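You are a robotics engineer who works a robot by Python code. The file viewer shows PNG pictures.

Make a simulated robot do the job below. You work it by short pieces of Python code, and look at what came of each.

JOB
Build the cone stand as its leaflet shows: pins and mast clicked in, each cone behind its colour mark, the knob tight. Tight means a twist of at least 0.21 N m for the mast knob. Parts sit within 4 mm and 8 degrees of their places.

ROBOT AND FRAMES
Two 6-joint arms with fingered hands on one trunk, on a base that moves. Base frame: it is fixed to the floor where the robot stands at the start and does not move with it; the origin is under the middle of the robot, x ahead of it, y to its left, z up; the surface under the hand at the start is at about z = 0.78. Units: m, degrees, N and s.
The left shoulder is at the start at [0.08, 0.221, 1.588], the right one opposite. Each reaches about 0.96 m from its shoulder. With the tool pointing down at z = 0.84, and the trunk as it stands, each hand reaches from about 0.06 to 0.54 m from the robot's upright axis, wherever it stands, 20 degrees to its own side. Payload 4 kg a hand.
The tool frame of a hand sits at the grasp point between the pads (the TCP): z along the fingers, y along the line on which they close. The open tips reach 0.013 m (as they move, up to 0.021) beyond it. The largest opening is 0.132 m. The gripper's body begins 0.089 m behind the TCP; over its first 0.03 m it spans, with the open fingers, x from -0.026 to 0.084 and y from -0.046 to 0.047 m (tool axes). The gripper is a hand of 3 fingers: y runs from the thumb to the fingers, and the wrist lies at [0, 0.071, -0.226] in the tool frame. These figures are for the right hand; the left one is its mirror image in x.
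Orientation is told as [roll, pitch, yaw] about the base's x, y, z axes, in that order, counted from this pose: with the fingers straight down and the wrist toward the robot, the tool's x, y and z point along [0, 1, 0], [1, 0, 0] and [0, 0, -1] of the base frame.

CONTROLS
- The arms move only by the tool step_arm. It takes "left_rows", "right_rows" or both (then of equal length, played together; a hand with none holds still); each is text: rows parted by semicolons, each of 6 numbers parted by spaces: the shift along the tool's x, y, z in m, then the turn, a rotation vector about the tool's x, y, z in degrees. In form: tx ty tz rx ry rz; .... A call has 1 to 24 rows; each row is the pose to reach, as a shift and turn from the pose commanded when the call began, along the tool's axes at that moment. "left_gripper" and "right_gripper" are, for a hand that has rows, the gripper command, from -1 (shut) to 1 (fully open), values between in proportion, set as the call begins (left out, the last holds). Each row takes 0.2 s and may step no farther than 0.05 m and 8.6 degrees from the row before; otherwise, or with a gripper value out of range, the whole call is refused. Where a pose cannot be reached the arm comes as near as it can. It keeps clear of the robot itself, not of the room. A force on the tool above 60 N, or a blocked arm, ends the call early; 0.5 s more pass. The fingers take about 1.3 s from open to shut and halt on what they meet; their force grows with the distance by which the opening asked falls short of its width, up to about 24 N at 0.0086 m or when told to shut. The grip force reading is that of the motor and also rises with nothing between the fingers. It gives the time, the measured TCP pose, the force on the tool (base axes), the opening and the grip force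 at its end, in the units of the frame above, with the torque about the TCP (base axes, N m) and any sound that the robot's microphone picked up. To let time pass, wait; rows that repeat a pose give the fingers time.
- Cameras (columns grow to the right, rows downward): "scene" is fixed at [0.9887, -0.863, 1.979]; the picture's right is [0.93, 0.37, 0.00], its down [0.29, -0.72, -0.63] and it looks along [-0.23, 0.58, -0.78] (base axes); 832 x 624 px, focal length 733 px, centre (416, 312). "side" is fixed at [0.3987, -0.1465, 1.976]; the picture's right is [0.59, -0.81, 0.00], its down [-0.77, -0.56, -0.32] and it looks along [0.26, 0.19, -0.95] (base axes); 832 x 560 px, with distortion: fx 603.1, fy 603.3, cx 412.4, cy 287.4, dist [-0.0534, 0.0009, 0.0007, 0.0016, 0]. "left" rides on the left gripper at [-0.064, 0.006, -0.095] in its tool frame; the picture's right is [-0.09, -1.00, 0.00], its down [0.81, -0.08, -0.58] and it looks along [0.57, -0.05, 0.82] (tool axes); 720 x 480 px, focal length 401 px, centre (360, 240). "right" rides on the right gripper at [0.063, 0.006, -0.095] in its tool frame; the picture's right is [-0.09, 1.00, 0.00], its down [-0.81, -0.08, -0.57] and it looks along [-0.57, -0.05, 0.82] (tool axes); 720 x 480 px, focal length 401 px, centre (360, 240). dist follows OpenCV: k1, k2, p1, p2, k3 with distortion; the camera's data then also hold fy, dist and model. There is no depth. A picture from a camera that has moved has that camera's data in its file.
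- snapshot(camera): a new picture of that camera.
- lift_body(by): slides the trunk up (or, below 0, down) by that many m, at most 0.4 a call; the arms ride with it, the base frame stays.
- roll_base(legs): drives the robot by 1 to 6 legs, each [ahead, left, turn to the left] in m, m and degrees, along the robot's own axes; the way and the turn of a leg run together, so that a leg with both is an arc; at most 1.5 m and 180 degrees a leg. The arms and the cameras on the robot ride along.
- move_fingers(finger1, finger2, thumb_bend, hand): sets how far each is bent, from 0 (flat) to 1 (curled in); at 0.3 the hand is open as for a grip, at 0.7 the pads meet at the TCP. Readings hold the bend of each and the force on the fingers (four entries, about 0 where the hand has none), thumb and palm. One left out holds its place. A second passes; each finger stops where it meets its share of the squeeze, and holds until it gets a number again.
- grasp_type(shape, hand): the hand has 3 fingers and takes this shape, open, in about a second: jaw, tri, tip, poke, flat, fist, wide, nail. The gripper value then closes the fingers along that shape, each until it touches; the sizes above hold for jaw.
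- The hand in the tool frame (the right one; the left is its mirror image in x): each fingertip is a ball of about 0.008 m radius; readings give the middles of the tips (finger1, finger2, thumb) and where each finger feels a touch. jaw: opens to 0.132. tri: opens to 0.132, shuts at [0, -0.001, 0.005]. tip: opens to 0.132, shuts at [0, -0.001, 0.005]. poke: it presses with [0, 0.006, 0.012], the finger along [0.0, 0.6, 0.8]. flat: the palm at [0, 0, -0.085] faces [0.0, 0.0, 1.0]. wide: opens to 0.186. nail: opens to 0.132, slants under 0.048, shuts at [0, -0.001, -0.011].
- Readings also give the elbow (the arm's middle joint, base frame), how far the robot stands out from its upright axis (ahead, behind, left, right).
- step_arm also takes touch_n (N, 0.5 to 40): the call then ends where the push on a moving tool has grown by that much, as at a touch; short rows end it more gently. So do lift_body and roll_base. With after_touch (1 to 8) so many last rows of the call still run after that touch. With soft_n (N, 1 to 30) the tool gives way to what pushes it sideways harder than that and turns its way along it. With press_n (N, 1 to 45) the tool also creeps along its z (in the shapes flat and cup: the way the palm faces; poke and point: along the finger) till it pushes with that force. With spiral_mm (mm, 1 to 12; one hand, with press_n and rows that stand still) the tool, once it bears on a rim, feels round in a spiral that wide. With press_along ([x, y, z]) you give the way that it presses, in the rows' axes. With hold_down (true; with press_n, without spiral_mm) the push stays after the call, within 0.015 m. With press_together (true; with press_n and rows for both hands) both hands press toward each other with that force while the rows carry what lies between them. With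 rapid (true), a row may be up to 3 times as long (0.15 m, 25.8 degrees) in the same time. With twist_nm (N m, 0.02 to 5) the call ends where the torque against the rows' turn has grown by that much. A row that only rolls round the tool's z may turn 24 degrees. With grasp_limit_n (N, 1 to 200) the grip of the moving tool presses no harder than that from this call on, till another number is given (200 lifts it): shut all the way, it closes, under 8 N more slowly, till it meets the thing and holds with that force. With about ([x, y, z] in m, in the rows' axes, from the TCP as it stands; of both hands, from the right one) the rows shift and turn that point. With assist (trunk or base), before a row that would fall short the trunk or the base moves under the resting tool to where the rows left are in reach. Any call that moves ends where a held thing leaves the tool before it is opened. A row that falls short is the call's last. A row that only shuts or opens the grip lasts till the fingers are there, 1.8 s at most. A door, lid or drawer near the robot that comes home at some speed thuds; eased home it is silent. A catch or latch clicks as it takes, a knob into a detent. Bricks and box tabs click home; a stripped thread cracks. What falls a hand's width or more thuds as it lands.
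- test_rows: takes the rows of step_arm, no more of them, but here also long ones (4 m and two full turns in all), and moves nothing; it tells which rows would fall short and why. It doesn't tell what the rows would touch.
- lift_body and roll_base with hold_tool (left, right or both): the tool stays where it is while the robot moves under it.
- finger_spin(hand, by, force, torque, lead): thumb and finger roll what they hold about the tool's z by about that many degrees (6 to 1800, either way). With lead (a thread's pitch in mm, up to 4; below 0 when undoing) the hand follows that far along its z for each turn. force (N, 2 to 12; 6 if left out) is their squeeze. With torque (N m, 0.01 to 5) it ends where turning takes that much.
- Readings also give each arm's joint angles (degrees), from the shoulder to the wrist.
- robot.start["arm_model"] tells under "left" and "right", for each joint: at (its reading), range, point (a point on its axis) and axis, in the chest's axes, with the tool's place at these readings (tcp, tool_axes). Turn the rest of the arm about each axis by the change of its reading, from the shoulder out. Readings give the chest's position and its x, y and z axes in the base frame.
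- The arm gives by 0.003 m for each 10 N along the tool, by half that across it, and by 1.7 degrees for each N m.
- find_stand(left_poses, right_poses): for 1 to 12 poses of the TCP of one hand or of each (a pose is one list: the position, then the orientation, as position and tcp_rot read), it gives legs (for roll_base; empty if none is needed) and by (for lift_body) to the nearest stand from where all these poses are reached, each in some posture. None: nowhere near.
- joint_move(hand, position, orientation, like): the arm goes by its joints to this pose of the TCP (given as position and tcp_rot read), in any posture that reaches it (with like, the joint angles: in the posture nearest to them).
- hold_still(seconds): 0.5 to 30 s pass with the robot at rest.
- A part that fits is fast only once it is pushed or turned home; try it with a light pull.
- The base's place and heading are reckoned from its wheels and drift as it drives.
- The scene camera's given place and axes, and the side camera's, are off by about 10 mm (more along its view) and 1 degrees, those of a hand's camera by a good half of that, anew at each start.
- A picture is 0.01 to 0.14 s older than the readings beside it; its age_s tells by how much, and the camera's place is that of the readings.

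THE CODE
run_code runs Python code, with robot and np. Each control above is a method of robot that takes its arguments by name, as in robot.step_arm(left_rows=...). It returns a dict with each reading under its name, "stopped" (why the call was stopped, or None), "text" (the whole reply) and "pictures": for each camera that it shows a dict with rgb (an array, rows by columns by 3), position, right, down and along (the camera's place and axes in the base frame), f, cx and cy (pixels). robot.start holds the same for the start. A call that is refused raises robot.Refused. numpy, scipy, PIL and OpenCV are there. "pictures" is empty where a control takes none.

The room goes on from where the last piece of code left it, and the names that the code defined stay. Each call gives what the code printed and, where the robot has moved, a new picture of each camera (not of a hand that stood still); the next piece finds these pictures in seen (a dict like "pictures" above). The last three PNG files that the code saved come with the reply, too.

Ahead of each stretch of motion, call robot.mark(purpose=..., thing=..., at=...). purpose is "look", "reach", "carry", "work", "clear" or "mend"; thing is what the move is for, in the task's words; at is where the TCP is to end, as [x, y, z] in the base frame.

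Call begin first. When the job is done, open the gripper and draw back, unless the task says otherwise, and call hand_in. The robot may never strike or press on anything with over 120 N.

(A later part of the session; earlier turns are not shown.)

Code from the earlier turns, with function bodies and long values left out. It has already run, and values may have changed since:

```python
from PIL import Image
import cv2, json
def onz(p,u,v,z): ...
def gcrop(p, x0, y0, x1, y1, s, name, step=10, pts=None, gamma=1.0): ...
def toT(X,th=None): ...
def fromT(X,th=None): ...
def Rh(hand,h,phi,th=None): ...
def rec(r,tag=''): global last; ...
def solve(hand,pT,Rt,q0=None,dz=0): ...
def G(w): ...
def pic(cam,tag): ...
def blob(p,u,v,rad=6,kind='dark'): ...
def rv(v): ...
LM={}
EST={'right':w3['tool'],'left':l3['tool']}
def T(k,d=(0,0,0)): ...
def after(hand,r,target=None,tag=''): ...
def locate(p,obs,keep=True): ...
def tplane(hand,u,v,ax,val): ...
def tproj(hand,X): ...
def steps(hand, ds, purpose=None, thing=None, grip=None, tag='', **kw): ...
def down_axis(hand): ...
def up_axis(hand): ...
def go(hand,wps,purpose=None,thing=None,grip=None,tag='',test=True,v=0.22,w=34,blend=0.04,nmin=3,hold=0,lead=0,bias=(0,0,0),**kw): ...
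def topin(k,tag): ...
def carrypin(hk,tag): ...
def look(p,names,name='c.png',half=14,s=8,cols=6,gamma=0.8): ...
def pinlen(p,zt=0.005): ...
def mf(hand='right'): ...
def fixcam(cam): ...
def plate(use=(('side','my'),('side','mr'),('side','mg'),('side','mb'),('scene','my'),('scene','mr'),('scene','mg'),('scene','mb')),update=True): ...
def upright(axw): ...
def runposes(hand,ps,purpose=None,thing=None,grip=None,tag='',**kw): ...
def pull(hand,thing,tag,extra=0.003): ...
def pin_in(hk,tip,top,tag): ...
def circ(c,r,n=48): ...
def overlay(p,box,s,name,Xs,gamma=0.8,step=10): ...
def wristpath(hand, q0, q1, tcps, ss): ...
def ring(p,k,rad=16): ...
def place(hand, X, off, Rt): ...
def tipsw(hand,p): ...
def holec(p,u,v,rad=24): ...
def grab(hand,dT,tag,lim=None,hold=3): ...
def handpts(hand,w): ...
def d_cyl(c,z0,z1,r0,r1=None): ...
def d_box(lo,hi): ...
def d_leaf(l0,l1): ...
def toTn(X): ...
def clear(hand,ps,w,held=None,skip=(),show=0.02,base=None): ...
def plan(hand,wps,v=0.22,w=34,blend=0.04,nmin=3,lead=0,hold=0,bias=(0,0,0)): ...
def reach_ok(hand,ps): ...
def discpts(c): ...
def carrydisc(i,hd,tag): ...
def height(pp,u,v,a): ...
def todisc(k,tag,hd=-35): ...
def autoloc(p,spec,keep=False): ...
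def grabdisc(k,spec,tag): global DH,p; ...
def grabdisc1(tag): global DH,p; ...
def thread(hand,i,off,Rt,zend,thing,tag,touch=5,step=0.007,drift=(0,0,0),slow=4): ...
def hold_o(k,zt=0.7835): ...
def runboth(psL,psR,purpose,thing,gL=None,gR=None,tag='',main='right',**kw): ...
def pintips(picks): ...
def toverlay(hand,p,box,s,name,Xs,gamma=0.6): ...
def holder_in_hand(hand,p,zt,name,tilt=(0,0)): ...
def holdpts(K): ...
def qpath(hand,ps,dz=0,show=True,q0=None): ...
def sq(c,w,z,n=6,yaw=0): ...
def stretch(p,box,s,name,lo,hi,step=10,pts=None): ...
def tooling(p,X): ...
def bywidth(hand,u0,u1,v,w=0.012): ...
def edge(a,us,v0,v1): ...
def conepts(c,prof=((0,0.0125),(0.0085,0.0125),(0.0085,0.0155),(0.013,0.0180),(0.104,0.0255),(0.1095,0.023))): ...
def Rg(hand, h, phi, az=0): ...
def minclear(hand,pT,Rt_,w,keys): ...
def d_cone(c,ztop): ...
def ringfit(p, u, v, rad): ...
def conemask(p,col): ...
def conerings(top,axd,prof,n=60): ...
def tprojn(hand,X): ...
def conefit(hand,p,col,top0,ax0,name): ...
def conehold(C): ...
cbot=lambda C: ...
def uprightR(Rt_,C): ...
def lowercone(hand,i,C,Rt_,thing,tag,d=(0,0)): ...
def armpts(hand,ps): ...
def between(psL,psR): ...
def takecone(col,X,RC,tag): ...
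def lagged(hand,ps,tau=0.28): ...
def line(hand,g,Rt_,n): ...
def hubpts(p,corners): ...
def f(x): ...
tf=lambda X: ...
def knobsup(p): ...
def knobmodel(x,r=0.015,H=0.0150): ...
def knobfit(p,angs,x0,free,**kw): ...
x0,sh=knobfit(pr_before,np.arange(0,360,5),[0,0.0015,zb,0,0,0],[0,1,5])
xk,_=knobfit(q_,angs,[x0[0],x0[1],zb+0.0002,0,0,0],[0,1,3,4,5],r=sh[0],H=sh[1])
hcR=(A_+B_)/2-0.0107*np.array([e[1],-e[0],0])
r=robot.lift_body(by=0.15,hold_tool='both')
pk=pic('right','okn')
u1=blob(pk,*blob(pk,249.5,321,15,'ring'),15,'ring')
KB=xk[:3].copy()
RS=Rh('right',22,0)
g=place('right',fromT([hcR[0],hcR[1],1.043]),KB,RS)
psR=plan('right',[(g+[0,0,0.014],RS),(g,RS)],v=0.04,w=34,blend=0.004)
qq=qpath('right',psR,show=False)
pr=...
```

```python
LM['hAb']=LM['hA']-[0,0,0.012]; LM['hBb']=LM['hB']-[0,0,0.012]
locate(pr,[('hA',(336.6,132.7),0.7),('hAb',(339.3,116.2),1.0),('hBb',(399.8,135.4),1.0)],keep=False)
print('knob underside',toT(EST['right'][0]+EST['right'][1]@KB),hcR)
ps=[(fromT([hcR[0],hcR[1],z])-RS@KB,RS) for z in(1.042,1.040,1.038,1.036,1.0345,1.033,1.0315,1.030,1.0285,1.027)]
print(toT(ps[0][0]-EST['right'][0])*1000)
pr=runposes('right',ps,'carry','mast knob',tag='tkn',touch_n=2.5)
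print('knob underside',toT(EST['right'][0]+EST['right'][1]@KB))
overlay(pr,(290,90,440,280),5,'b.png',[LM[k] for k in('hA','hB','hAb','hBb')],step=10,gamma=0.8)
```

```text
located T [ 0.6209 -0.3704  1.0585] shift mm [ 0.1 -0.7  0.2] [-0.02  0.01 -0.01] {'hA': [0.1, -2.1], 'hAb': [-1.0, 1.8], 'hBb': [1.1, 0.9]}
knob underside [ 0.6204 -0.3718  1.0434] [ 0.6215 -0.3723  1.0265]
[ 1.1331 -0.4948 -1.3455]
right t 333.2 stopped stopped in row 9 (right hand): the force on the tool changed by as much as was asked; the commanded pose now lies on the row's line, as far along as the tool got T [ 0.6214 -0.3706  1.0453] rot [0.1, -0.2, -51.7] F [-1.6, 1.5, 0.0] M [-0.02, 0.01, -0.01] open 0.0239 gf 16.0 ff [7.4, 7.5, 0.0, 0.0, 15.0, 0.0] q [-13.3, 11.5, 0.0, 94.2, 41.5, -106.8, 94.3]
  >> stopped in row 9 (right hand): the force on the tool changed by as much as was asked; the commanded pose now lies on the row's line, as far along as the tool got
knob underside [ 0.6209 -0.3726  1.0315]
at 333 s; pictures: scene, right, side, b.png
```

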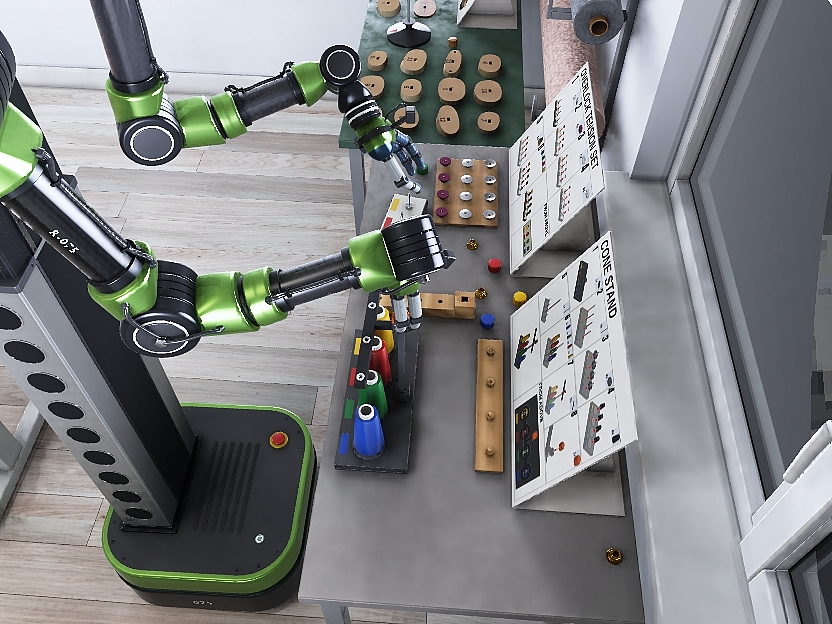

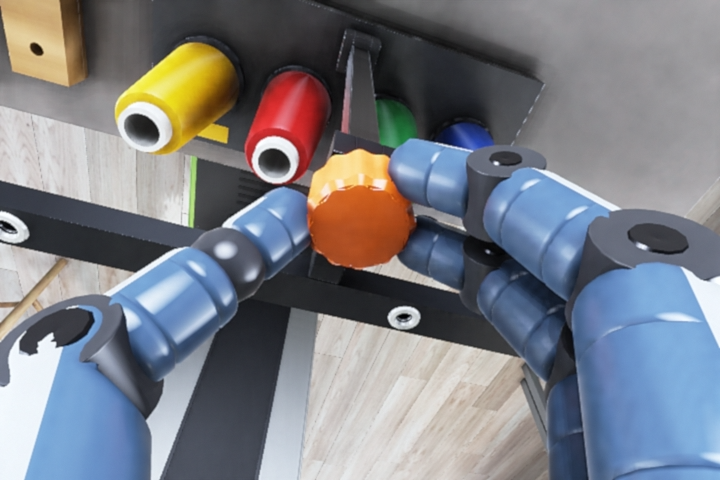

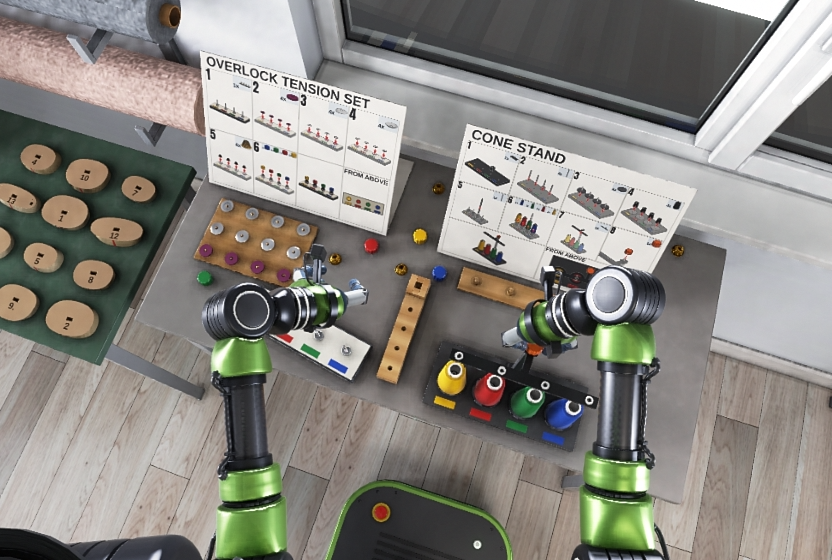

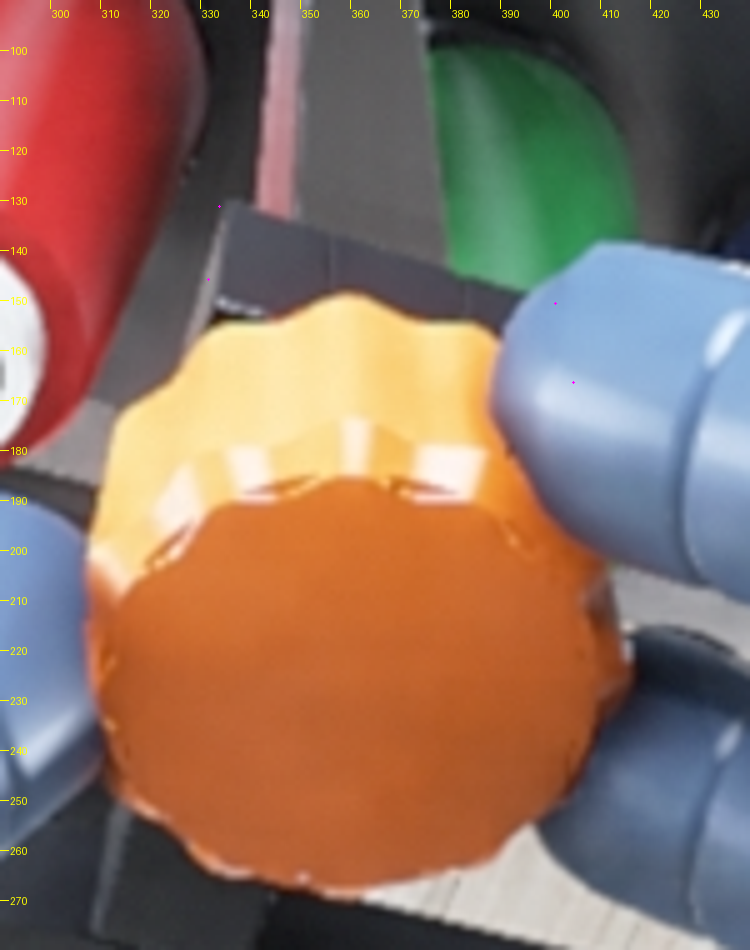

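```python
def spinrows(total,step=7):
    n=int(np.ceil(abs(total)/step)); return '; '.join('0 0 0 0 0 %.2f'%(total*s) for s in np.arange(1,n+1)/n)
rows=spinrows(76)
print(robot.test_rows(right_rows=rows)['text'][:200])
robot.mark(purpose='work',thing='mast knob',at=[float(x) for x in EST['right'][0]])
r=robot.step_arm(right_rows=rows,about=[float(KB[0]),float(KB[1]),0.0],press_n=3,twist_nm=0.2)
pr=after('right',r,None,'sp0'); print(r['text'][:900])
print('knob underside',toT(EST['right'][0]+EST['right'][1]@KB))
```

```text
every row is in reach
right fingertips at the last pose, as now bent (base frame): [[0.7, -0.203, 1.042], [0.681, -0.188, 1.042], [0.713, -0.166, 1.043]]
right t 336.1 stopped None T [ 0.624  -0.3719  1.0448] rot [-0.2, -0.2, -127.3] F [-0.6, 1.6, 2.3] M [-0.03, 0.03, 0.05] open 0.0239 gf 16.2 ff [7.4, 8.0, 0.0, 0.0, 14.6, 0.0] q [-19.5, 1.1, 0.0, 106.9, 10.8, -69.5, 164.0]
clock: 336.1
left_position: [0.605, 0.1399, 1.0483]
left_tcp_rot: [-35.2, 0.4, 111.2]
left_force: [0.7, -0.8, -0.7]
left_wrist_torque: [-0.01, 0.02, -0.02]
left_opening: 0.0395
left_grasp_force: 0.1
left_shape: jaw
left_bend: [0.58, 0.58, 0.58]
left_finger forces: [0.0, 0.1, 0.0, 0.0, 0.1, 0.0]
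left_fingertips: [[-0.0126, 0.0284, 0.0051], [0.012, 0.0278, 0.0058], [0.0002, -0.0289, 0.0035]]
left_joint angles: [23.4, -10.6, 0.0, 112.3, 49.3, -85.9, 60.9]
left_elbow: [0.2017, -0.067, 1.2009]
right_position: [0.7033, -0.1817, 1.0448]
right_tcp_rot: [-0.2, -0.2, -127.3]
right_force: [-0.6, 1.6, 2.3]
right_wrist_torque: [-0.03, 0.03, 0.05]
right_opening: 0.0239
right_grasp_force: 16.2
right_shape: tip
right_bend: [0.65, 0.64, 0.63]
right_finger forces: [7.4, 8.0, 0.0, 0.0, 14.6, 0.0]
right_fingertips: [[0.0115, 0.0183, 0.0039], [-0.0125, 0.0182, 0.0038], [0.0006, -0.0189, 0.0034]]
right_touch:
knob underside [ 0.6224 -0.3717  1.03  ]
at 336 s; pictures: scene, right, side
```

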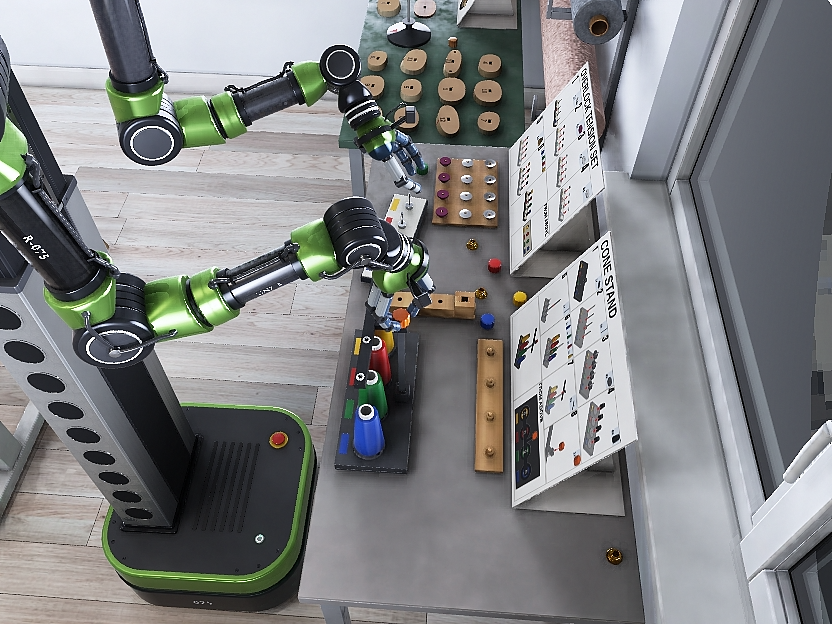

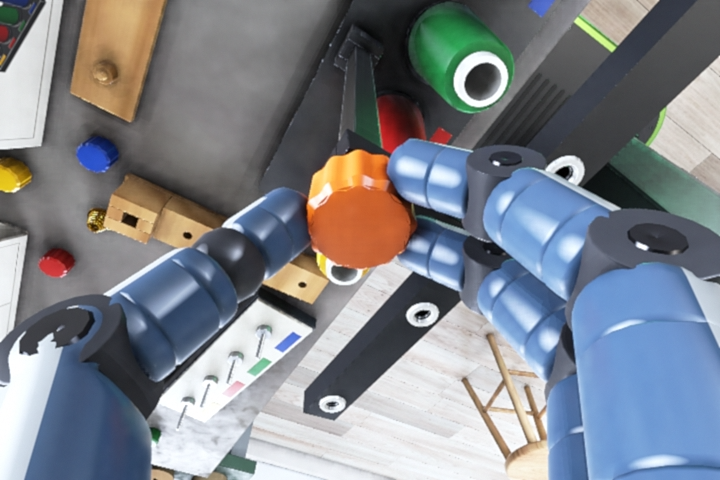

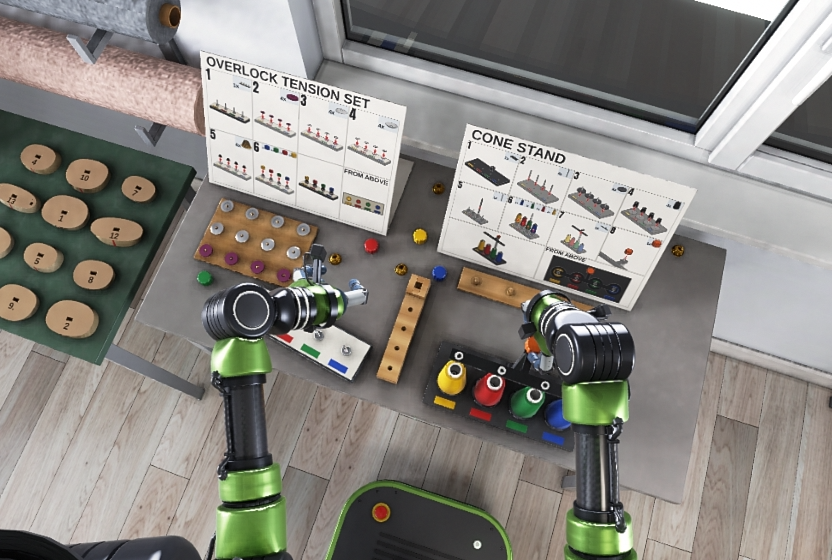

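```python
def textonly(r):
    return '\n'.join(l for l in r['text'].split('\n') if not l.startswith(('left_','right_','chest','clock')))
r=robot.finger_spin(hand='right',by=180,force=10,torque=0.14,lead=1.5)
pr=after('right',r,None,'sp1'); print(textonly(r)); print(r['right_fingertips'],r['right_touch'])
```

```text
right t 369.4 stopped None T [ 0.6227 -0.3714  1.0441] rot [-0.4, -0.3, -96.7] F [-1.0, -0.4, -0.2] M [-0.01, 0.04, -0.01] open 0.0315 gf 0.1 ff [0.0, 0.0, 0.0, 0.0, 0.1, 0.1] q [-15.1, 4.1, 0.0, 103.4, 30.2, -81.3, 131.6]
  >> fingers rolled: 180.0
  >> strokes: 4
trunk travel left (down, up): [-0.829, 0.011]
robot x, y, heading: [0.212, -0.2838, 17.1]
stands out: [0.581, 0.29, 0.411, 0.308]
fingers rolled: 180.0
strokes: 4
Traceback (most recent call last):
  File "code167", line 5, in <module>
    pr=after('right',r,None,'sp1'); print(textonly(r)); print(r['right_fingertips'],r['right_touch'])
                                                                                    ~^^^^^^^^^^^^^^^
KeyError: 'right_touch'
at 369 s; pictures: scene, right, side
```

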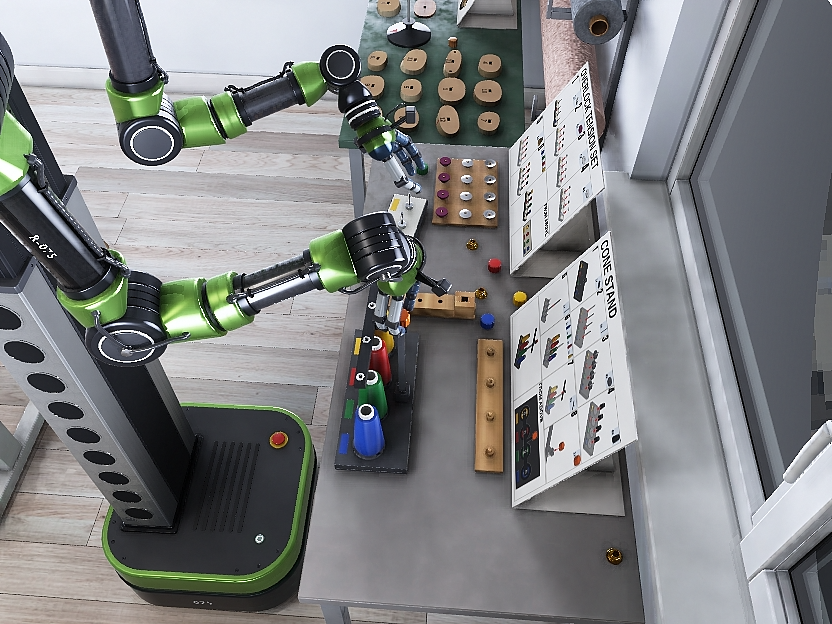

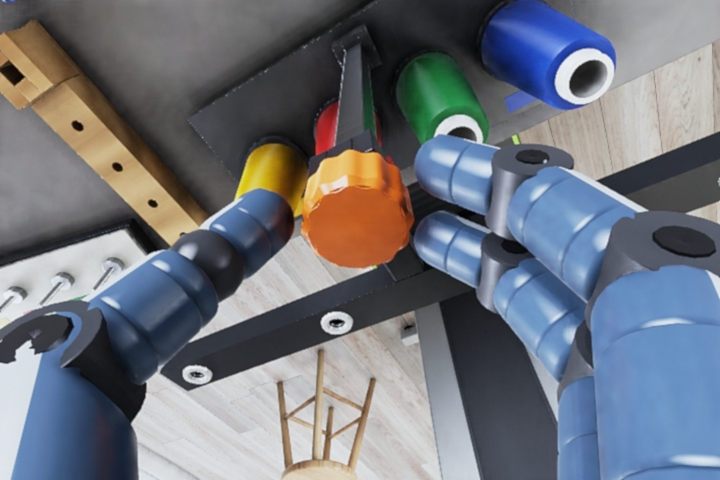

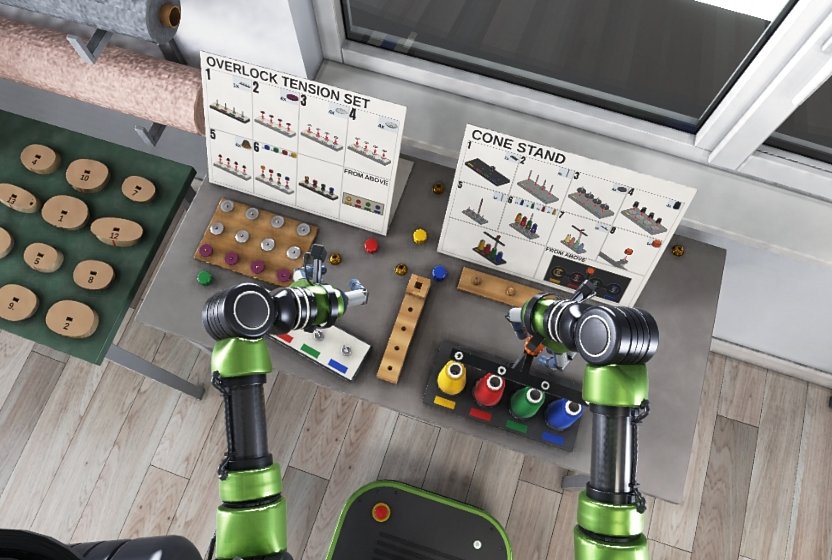

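```python
print(r['text'][-400:])
q_=dict(pr); a=pr['rgb'].copy(); a[:166,:320]=0; a[:190,:304]=0; a[:147]=0; q_['rgb']=a
xk2,_=knobfit(q_,np.r_[np.arange(-40,200,5),np.arange(240,320,5)],[-0.001,0.0,0.0151,0,0,0],[0,1,5],r=sh[0],H=sh[1])
toverlay('right',pr,(280,120,430,290),6,'a.png',knobmodel(xk2,*sh),gamma=0.8)
tp,Rt_=EST['right']; print(toT(tp+Rt_@xk2[:3]))
s1=fixcam('scene'); s2=fixcam('side'); gcrop(s1,375,295,430,350,14,'b.png'); plate(update=False)
```

```text
right_joint angles: [-15.1, 4.1, 0.0, 103.4, 30.2, -81.3, 131.6]
right_elbow: [0.4101, -0.4318, 1.2062]
trunk travel left (down, up): [-0.829, 0.011]
robot x, y, heading: [0.212, -0.2838, 17.1]
stands out: [0.581, 0.29, 0.411, 0.308]
chest position: [0.2133, -0.2795, 1.5762]
chest axes: [[0.9547, 0.2975, -0.0017], [-0.2975, 0.9547, -0.0004], [0.0015, 0.0009, 1.0]]
fingers rolled: 180.0
strokes: 4
rms 2.6 [-0.78  0.65 15.1 ] [ 0.   0.  27.7] []
[ 0.6214 -0.3712  1.03  ]
plate shift mm [-0.1972  0.1392] deg 0.02989717273831397 res [ 0.1  0.1  0.1  0.  -0.1 -0.1 -0.1 -0.   1.   0.3  1.4  0.2 -0.  -0.1  0.  -0.2]
at 369 s; pictures: a.png, b.png
```

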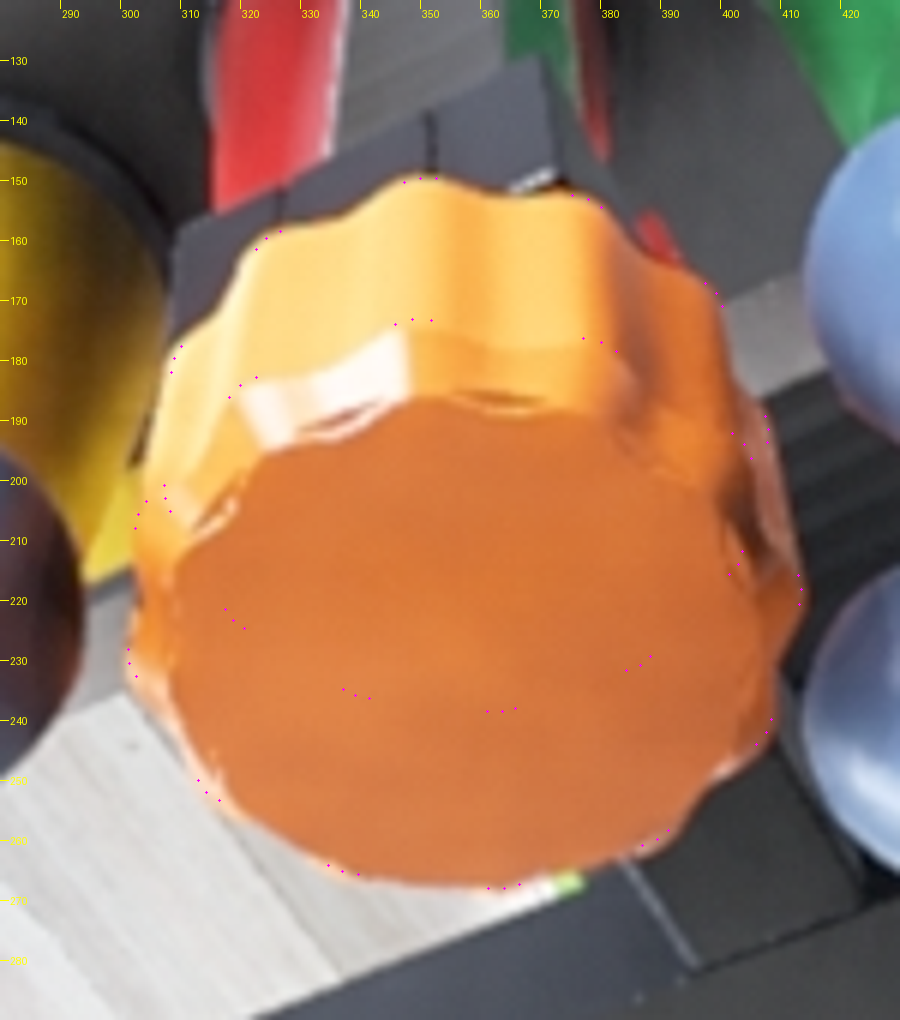

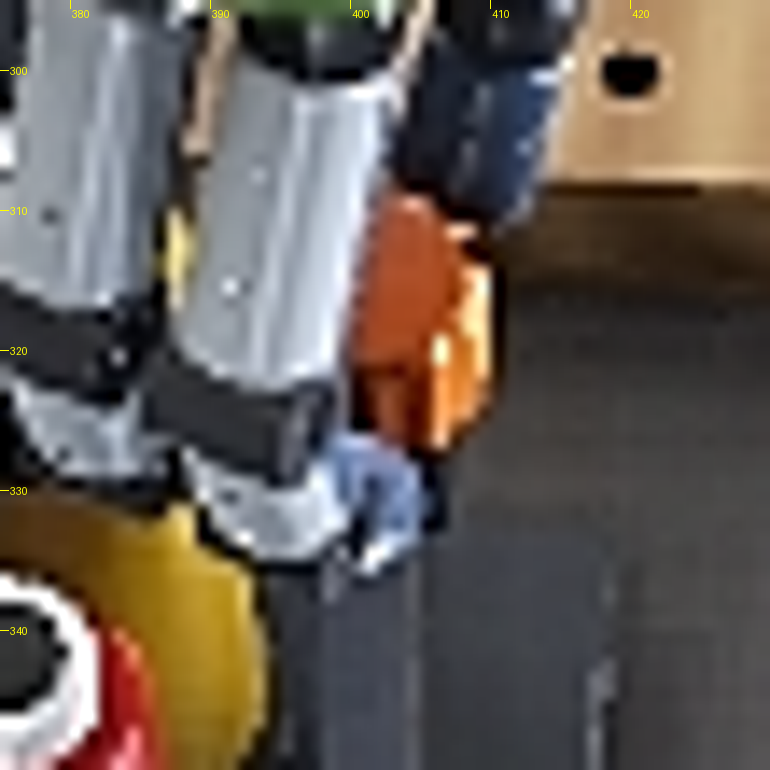

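```python
def curh():
    x=toT(EST['right'][1][:,0]); return np.degrees(np.arctan2(x[1],x[0]))
KA=np.array([-0.0006,0.0013,0.0])
def windback(axis_tool,h1=25,w=0.037,tag='wb'):
    tp,Rt_=EST['right']; c=tp+Rt_@np.array([axis_tool[0],axis_tool[1],0]); h0=curh(); n=int(np.ceil((h1-h0)/8.0)); ps=[(tp,Rt_)]
    for s in np.arange(1,n+1)/n:
        R_=rv([0,0,np.radians((h1-h0)*s)])@Rt_; off=np.array([axis_tool[0],axis_tool[1],0])*(1-s)+KA*s; ps.append((c-R_@off,R_))
    return runposes('right',ps,'work','mast knob',grip=G(w),tag=tag)
def stroke(total,lim,tw,step=7,press=2.5,tag='st',close=True):
    rows=('0 0 0 0 0 0; 0 0 0 0 0 0; ' if close else '')+spinrows(total,step)
    r=robot.step_arm(right_rows=rows,right_gripper=-1,grasp_limit_n=lim,about=[float(KA[0]),float(KA[1]),0.0],press_n=press,twist_nm=tw)
    p=after('right',r,None,tag); print('   h',round(curh(),1),'knob underside',toT(EST['right'][0]+EST['right'][1]@KB)); return p,r
pr=windback(xk2[:2]); print(curh())
pr,r=stroke(80,10,0.14,tag='st1')
```

```text
reading-target mm [-1.   0.2 -0.1] deg [-0.02 -0.37 -0.09]
right t 371.8 stopped None T [ 0.6208 -0.3695  1.0447] rot [0.1, -0.4, -48.7] F [-0.6, 0.2, -1.0] M [0.03, -0.02, -0.04] open 0.0362 gf 0.1 ff [0.0, 0.0, 0.1, 0.0, 0.0, 0.0] q [-13.6, 12.0, 0.0, 93.5, 41.3, -108.3, 92.1]
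24.91218405489687
right t 376.5 stopped None T [ 0.6227 -0.3726  1.043 ] rot [0.3, -0.3, -129.0] F [2.8, 1.1, 2.7] M [0.01, -0.01, 0.05] open 0.023 gf 9.9 ff [6.5, 4.3, 0.0, 0.0, 9.9, 0.0] q [-20.1, 0.9, 0.0, 106.8, 9.0, -68.9, 166.0]
   h -55.4 knob underside [ 0.6217 -0.3718  1.0283]
at 377 s; pictures: scene, right, side
```

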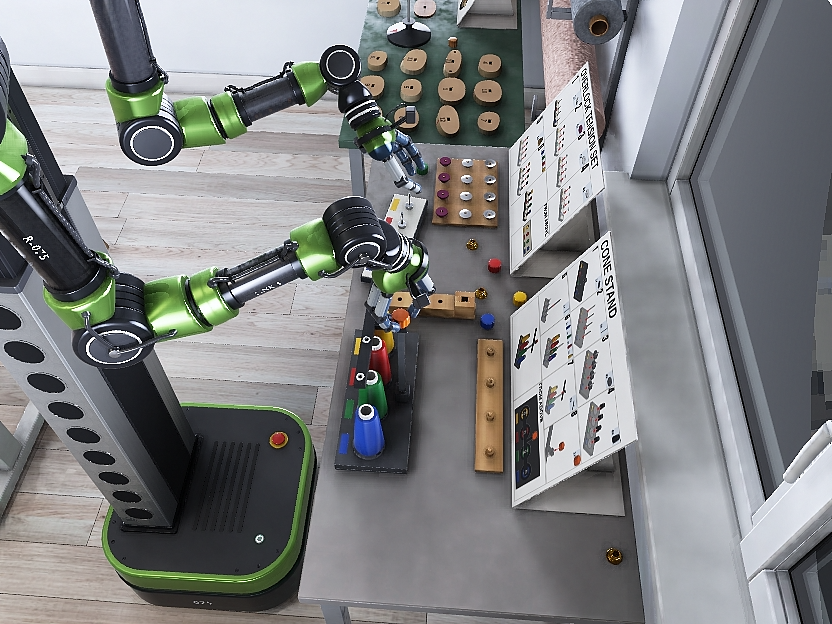

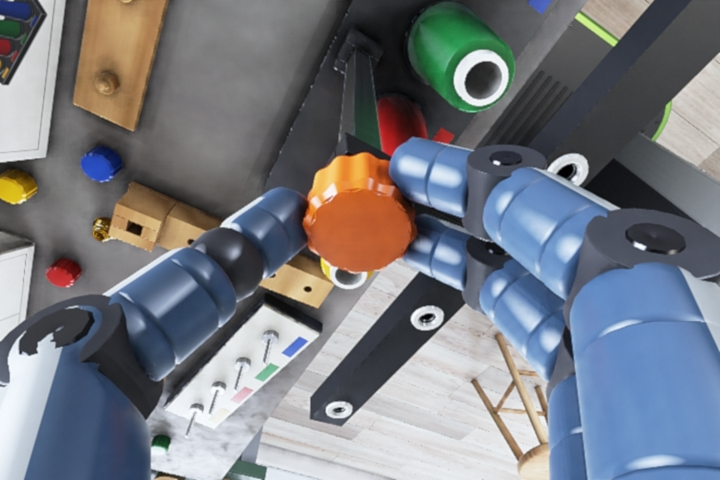

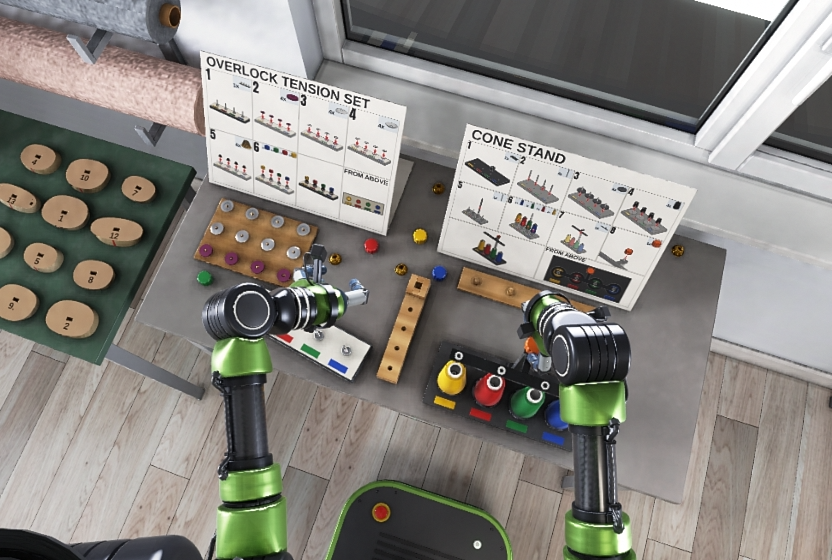

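```python
A=pic('right','sp0'); B=pr
ia=gcrop(A,300,115,425,280,5,None,step=10,gamma=0.8); ib=gcrop(B,300,115,425,280,5,None,step=10,gamma=0.8)
o=Image.new('RGB',(ia.width*2,ia.height)); o.paste(ia,(0,0)); o.paste(ib,(ia.width,0)); o.save('a.png')
A=pic('right','tkn'); B=pic('right','wb')
ia=gcrop(A,300,115,425,280,5,None,step=10,gamma=0.8); ib=gcrop(B,300,115,425,280,5,None,step=10,gamma=0.8)
o=Image.new('RGB',(ia.width*2,ia.height)); o.paste(ia,(0,0)); o.paste(ib,(ia.width,0)); o.save('b.png')
```

```text
at 377 s; pictures: a.png, b.png
```

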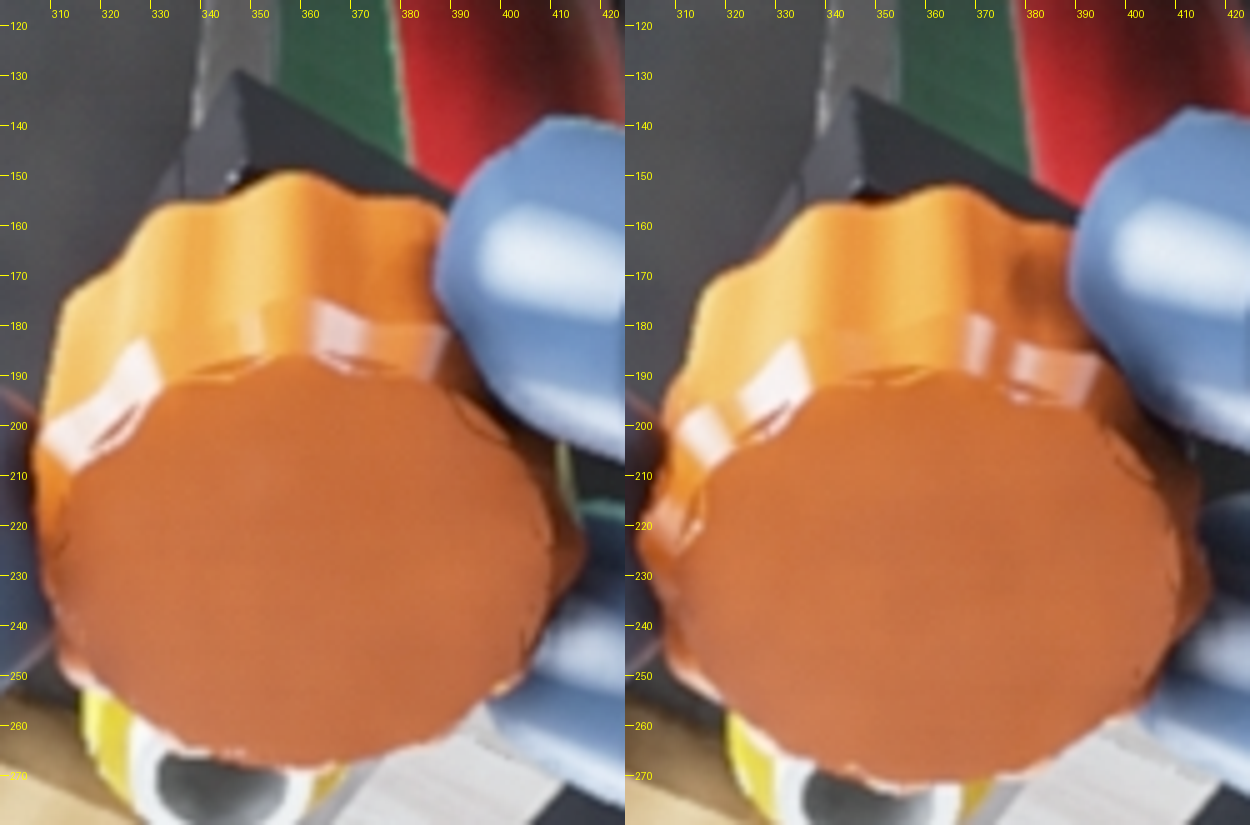

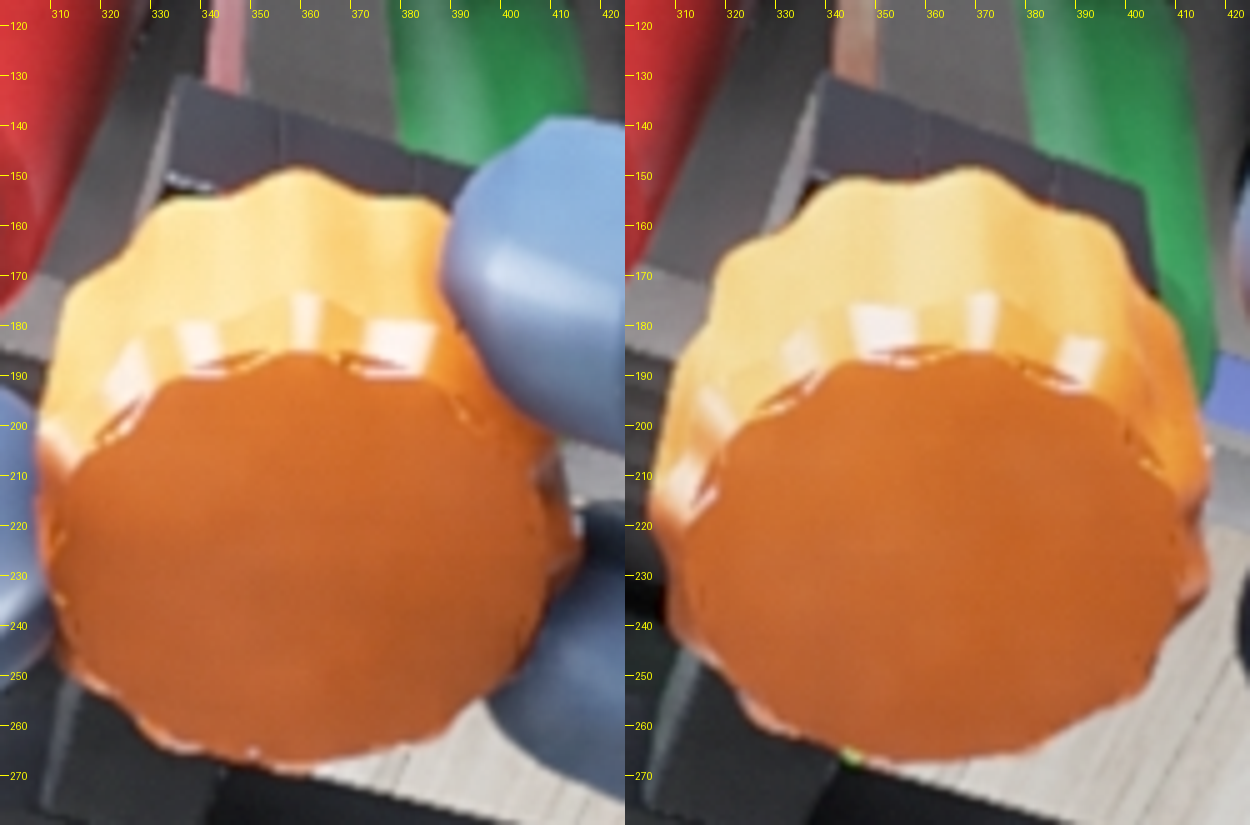

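```python
wb0=pic('right','wb')
def track(p0,p1,u,v,hw=9,sr=9):
    g=lambda p:cv2.resize(p['rgb'].astype(np.float32).mean(2),None,fx=4,fy=4,interpolation=cv2.INTER_CUBIC)
    a,b=g(p0),g(p1); t=a[(v-hw)*4:(v+hw)*4,(u-hw)*4:(u+hw)*4]; w=b[(v-hw-sr)*4:(v+hw+sr)*4,(u-hw-sr)*4:(u+hw+sr)*4]
    m=cv2.matchTemplate(w,t,cv2.TM_CCOEFF_NORMED); j,i=np.unravel_index(m.argmax(),m.shape); return np.array([u+i/4-sr,v+j/4-sr]),m.max()
def knobheight(p):
    import io,contextlib
    q_=dict(p); a=p['rgb'].copy(); a[:143]=0; a[:165,:312]=0; q_['rgb']=a
    with contextlib.redirect_stdout(io.StringIO()): x,_=knobfit(q_,np.r_[np.arange(-40,200,5),np.arange(240,320,5)],[-0.001,0.001,0.0151,0,0,0],[0,1,5],r=sh[0],H=sh[1])
    uv,sc=track(wb0,p,341,131); e=blob(p,*blob(p,398,320,22,'ring'),22,'ring')
    hc_=tplane('right',*uv,2,0.031)
    # a knob that sinks looks as if it moved toward the camera side; the far hub corner is the reference
    return x,(x[0]-hc_[0])*1000,uv,np.round(e,1)
x_,d0,uv,e=knobheight(wb0); print(x_[:2]*1000,d0,uv,e)
def stroke2(total,lim,tw,step=7,sink=0.0006,tag='st',corr=(0,0)):
    n=int(np.ceil(total/step)); rows=['%.5f %.5f 0 0 0 0'%corr]*3+['%.5f %.5f %.5f 0 0 %.2f'%(corr[0],corr[1],sink*min(1,2*s),total*s) for s in np.arange(1,n+1)/n]
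    r=robot.step_arm(right_rows='; '.join(rows),right_gripper=-1,grasp_limit_n=lim,about=[float(KA[0]),float(KA[1]),0.0],twist_nm=tw)
    p=after('right',r,None,tag); print('   h',round(curh(),1)); return p,r
def windback(axis_tool,h1=25,w=0.037,tag='wb',up=0.0):
    tp,Rt_=EST['right']; c=tp+Rt_@np.array([axis_tool[0],axis_tool[1],0]); h0=curh(); n=int(np.ceil((h1-h0)/8.2)); ps=[(tp,Rt_)]
    for s in np.arange(1,n+1)/n:
        R_=rv([0,0,np.radians((h1-h0)*s)])@Rt_; off=np.array([axis_tool[0],axis_tool[1],0])*(1-s)+KA*s; ps.append((c-R_@off+[0,0,up*s],R_))
    return runposes('right',ps,'work','mast knob',grip=G(w),tag=tag)
for k in range(3):
    pr=windback(KA[:2],tag='wb%d'%k,up=0.0018 if k==0 else 0.0003)
    x_,d,uv,e=knobheight(pr); print('knob in tool',np.round(x_[:2]*1000,1),'sunk mm',round((d-d0)/0.57,2),uv,e)
    corr=tuple(np.clip((x_[:2]-KA[:2])*0.8,-0.002,0.002))
    pr,r=stroke2(80,10,0.14,tag='st%d'%(k+2),corr=corr)
    if r['stopped'] or abs(r['right_wrist_torque'][2])>0.11 or np.hypot(*r['right_force'][:2])>5: break
```

```text
[-0.7552  1.9661] -14.829165738961649 [341. 131.] [396.4 326.7]
   reading-target mm [-1.2  0.  -0.6] deg [ 0.  -0.   0.3]
right t 380.2 stopped None T [ 0.6209 -0.3712  1.0442] rot [0.4, -0.4, -48.3] F [0.2, 0.5, -0.3] M [-0.02, 0.01, -0.03] open 0.0369 gf 0.0 ff [0.1, 0.1, 0.0, 0.0, 0.1, 0.1] q [-13.4, 11.9, 0.0, 93.3, 41.4, -108.3, 91.4]
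knob in tool [-1.4  1.8] sunk mm -0.07 [340.75 133.  ] [395.  328.6]
right t 384.2 stopped None T [ 0.6224 -0.372   1.0445] rot [0.2, 0.3, -128.4] F [0.5, 1.9, 0.6] M [0.01, 0.04, 0.05] open 0.023 gf 9.2 ff [4.8, 4.6, 0.0, 0.1, 9.9, 0.0] q [-19.8, 0.5, 0.0, 107.2, 9.7, -68.5, 165.0]
   h -54.7
   reading-target mm [-2.1 -0.1 -0.1] deg [-0.14 -0.26 -0.15]
right t 387.9 stopped None T [ 0.6191 -0.3704  1.0436] rot [0.4, 0.1, -48.8] F [0.0, 0.2, -0.3] M [0.02, 0.02, -0.01] open 0.0369 gf 0.1 ff [0.0, 0.0, 0.0, 0.1, 0.0, 0.1] q [-13.2, 11.5, 0.0, 93.9, 41.9, -108.2, 91.7]
knob in tool [1. 2.] sunk mm 0.69 [342.  126.5] [396.5 325.6]
right t 391.5 stopped None T [ 0.6232 -0.3718  1.0432] rot [0.0, 0.6, -128.9] F [0.0, -0.5, -0.8] M [-0.01, 0.01, 0.05] open 0.023 gf 7.3 ff [3.3, 3.9, 0.0, 0.1, 5.7, 0.0] q [-19.6, 0.5, 0.0, 107.1, 10.1, -68.2, 165.3]
   h -55.2
   reading-target mm [-1.   0.7  0.5] deg [-0.13  0.4   0.16]
right t 395.1 stopped None T [ 0.6217 -0.3699  1.0454] rot [-0.4, 0.7, -48.5] F [0.0, 0.1, -0.2] M [-0.03, -0.02, -0.01] open 0.0369 gf 0.1 ff [0.1, 0.0, 0.0, 0.0, 0.0, 0.1] q [-13.1, 12.5, 0.0, 92.3, 42.3, -108.6, 91.8]
knob in tool [-2.1  1.6] sunk mm 0.16 [342.  135.5] [395.5 329.1]
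right t 398.9 stopped None T [ 0.6243 -0.3716  1.0429] rot [-0.6, 0.0, -128.4] F [-0.7, 2.5, 0.3] M [0.02, 0.01, 0.05] open 0.0224 gf 9.9 ff [4.7, 4.9, 0.1, 0.0, 10.1, 0.0] q [-19.3, 0.8, 0.0, 106.8, 10.7, -68.8, 164.9]
   h -54.7
at 399 s; pictures: scene, side
```

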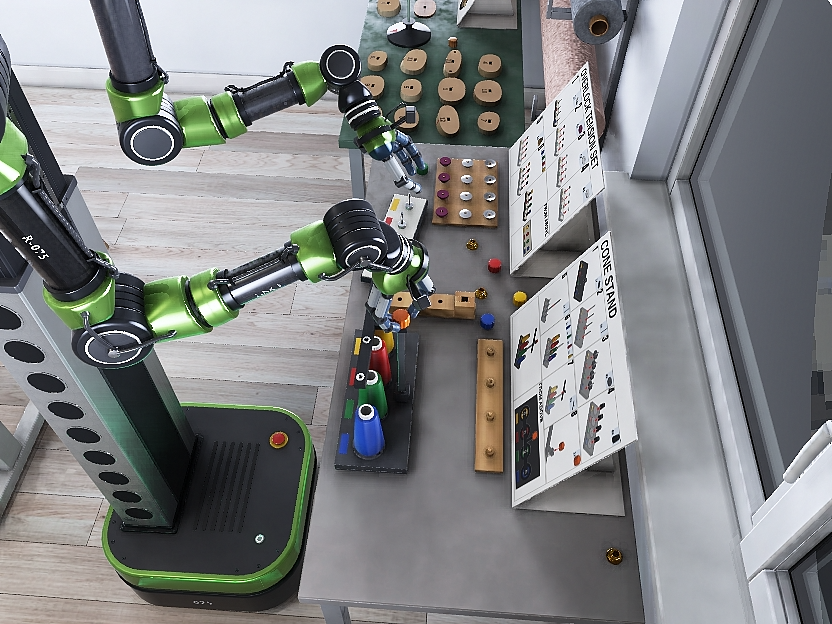

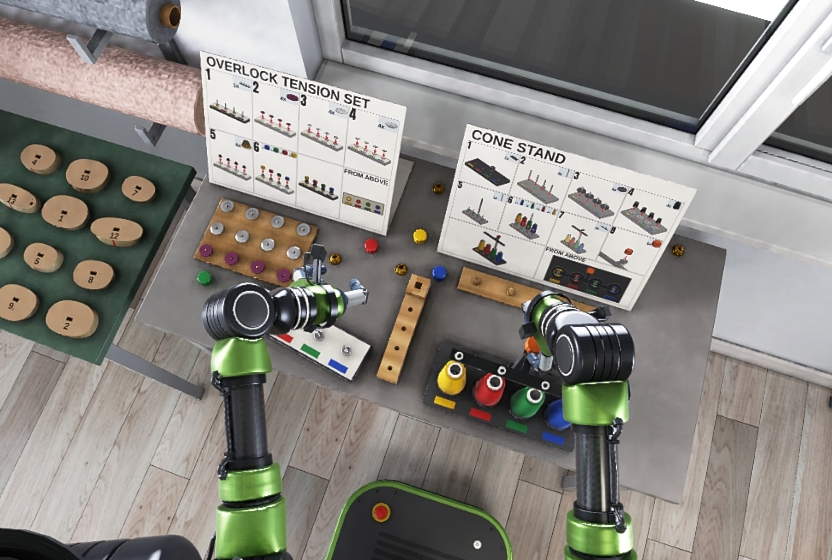

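```python
def windback(axis_tool,h1=25,w=0.037,tag='wb',up=0.0,dc=(0,0,0)):
    tp,Rt_=EST['right']; c=tp+Rt_@np.array([axis_tool[0],axis_tool[1],0]); h0=curh(); n=int(np.ceil((h1-h0)/8.2)); ps=[(tp,Rt_)]
    tilt=upright(-Rt_[:,2])*0.7
    for s in np.arange(1,n+1)/n:
        R_=rv([0,0,np.radians((h1-h0)*s)])@rv(tilt*s)@Rt_; off=np.array([axis_tool[0],axis_tool[1],0])*(1-s)+KA*s; ps.append((c-R_@off+[0,0,up*s]+fromT(dc)*s,R_))
    return runposes('right',ps,'work','mast knob',grip=G(w),tag=tag)
NS=5
def rundown(n):
    global pr,r,NS
    for k in range(n):
        z=toT(EST['right'][0])[2]; zt=1.0447-0.00022*(NS-1)
        pr=windback(KA[:2],tag='wb%d'%NS,up=float(np.clip(0.5*(zt-z),-0.001,0.001)))
        x_,d,uv,e=knobheight(pr); print('knob in tool',np.round(x_[:2]*1000,1),'sunk mm',round((d-d0)/0.57,2),uv,e)
        corr=tuple(np.clip((x_[:2]-KA[:2])*0.6,-0.0015,0.0015))
        pr,r=stroke2(80,10,0.14,tag='st%d'%NS,corr=corr); NS+=1
        if r['stopped'] or abs(r['right_wrist_torque'][2])>0.11 or np.hypot(*r['right_force'][:2])>5: break
rundown(4)
```

```text
reading-target mm [-0.8 -0.6 -0.4] deg [ 0.24  0.31 -0.03]
right t 402.6 stopped None T [ 0.6216 -0.3705  1.043 ] rot [-0.4, 0.4, -48.7] F [-0.2, 0.5, 0.0] M [0.0, 0.01, 0.0] open 0.0372 gf 0.0 ff [0.1, 0.0, 0.1, 0.0, 0.0, 0.0] q [-13.1, 12.2, 0.0, 92.7, 42.1, -108.6, 91.8]
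knob in tool [-0.5  1.3] sunk mm 0.36 [341.   130.75] [395.3 327.5]
right t 407.0 stopped None T [ 0.6223 -0.3715  1.0415] rot [-0.1, 0.0, -128.8] F [-1.0, 4.1, -0.8] M [-0.02, 0.05, 0.03] open 0.0236 gf 10.6 ff [3.2, 5.7, 0.0, 0.1, 10.7, 0.0] q [-19.6, 0.7, 0.0, 106.9, 10.0, -68.6, 165.4]
   h -55.2
   reading-target mm [-1.2 -1.3  0.4] deg [-0.16  0.06 -0.05]
right t 411.6 stopped None T [ 0.6199 -0.3725  1.0433] rot [-0.2, -0.1, -48.7] F [0.8, 0.1, 0.4] M [0.02, 0.01, -0.03] open 0.0366 gf 0.1 ff [0.0, 0.0, 0.0, 0.0, 0.1, 0.0] q [-13.3, 12.1, 0.0, 93.0, 41.5, -108.4, 91.8]
knob in tool [-0.2  0.6] sunk mm 0.55 [337.5 130.5] [393.4 327.1]
right t 415.6 stopped None T [ 0.6226 -0.3715  1.0427] rot [-0.3, -0.4, -128.4] F [-1.6, 1.6, 0.5] M [-0.02, 0.0, 0.07] open 0.023 gf 10.5 ff [5.2, 4.9, 0.1, 0.0, 9.8, 0.0] q [-19.7, 0.9, 0.0, 106.6, 10.1, -69.0, 165.1]
   h -54.7
   reading-target mm [-1.6 -0.1 -0.5] deg [-0.44 -0.01 -0.46]
right t 419.2 stopped None T [ 0.6194 -0.371   1.0421] rot [-0.2, -0.5, -49.1] F [0.3, 0.6, 0.0] M [0.02, 0.01, -0.02] open 0.0374 gf 0.0 ff [0.1, 0.0, 0.1, 0.0, 0.0, 0.1] q [-13.6, 11.9, 0.0, 93.2, 41.1, -108.0, 92.2]
knob in tool [-0.6  1.9] sunk mm 0.47 [339.75 131.5 ] [397.1 328.3]
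right t 423.6 stopped None T [ 0.6237 -0.3719  1.0425] rot [0.4, 0.0, -128.9] F [-1.3, 2.3, -0.4] M [0.02, 0.01, 0.04] open 0.0219 gf 10.1 ff [4.1, 5.2, 0.1, 0.1, 10.0, 0.0] q [-20.1, 0.6, 0.0, 106.9, 9.0, -68.4, 165.8]
   h -55.3
   reading-target mm [-1.2 -1.6 -0.2] deg [-0.11 -0.22 -0.17]
right t 427.2 stopped None T [ 0.6215 -0.3715  1.042 ] rot [0.3, -0.2, -48.8] F [-0.9, -0.7, -0.5] M [-0.02, -0.02, 0.01] open 0.0355 gf 0.0 ff [0.1, 0.0, 0.0, 0.0, 0.0, 0.0] q [-13.2, 11.7, 0.0, 93.3, 41.6, -108.0, 91.4]
knob in tool [-0.9  0.6] sunk mm 0.94 [337.75 133.5 ] [394.  329.6]
right t 431.4 stopped None T [ 0.6229 -0.3731  1.0411] rot [-0.2, 0.2, -128.5] F [0.5, 2.8, -0.1] M [0.0, 0.01, 0.02] open 0.0222 gf 9.9 ff [4.8, 4.5, 0.0, 0.1, 9.8, 0.0] q [-19.6, 0.5, 0.0, 106.9, 10.1, -68.4, 165.0]
   h -54.8
at 431 s; pictures: scene, side
```

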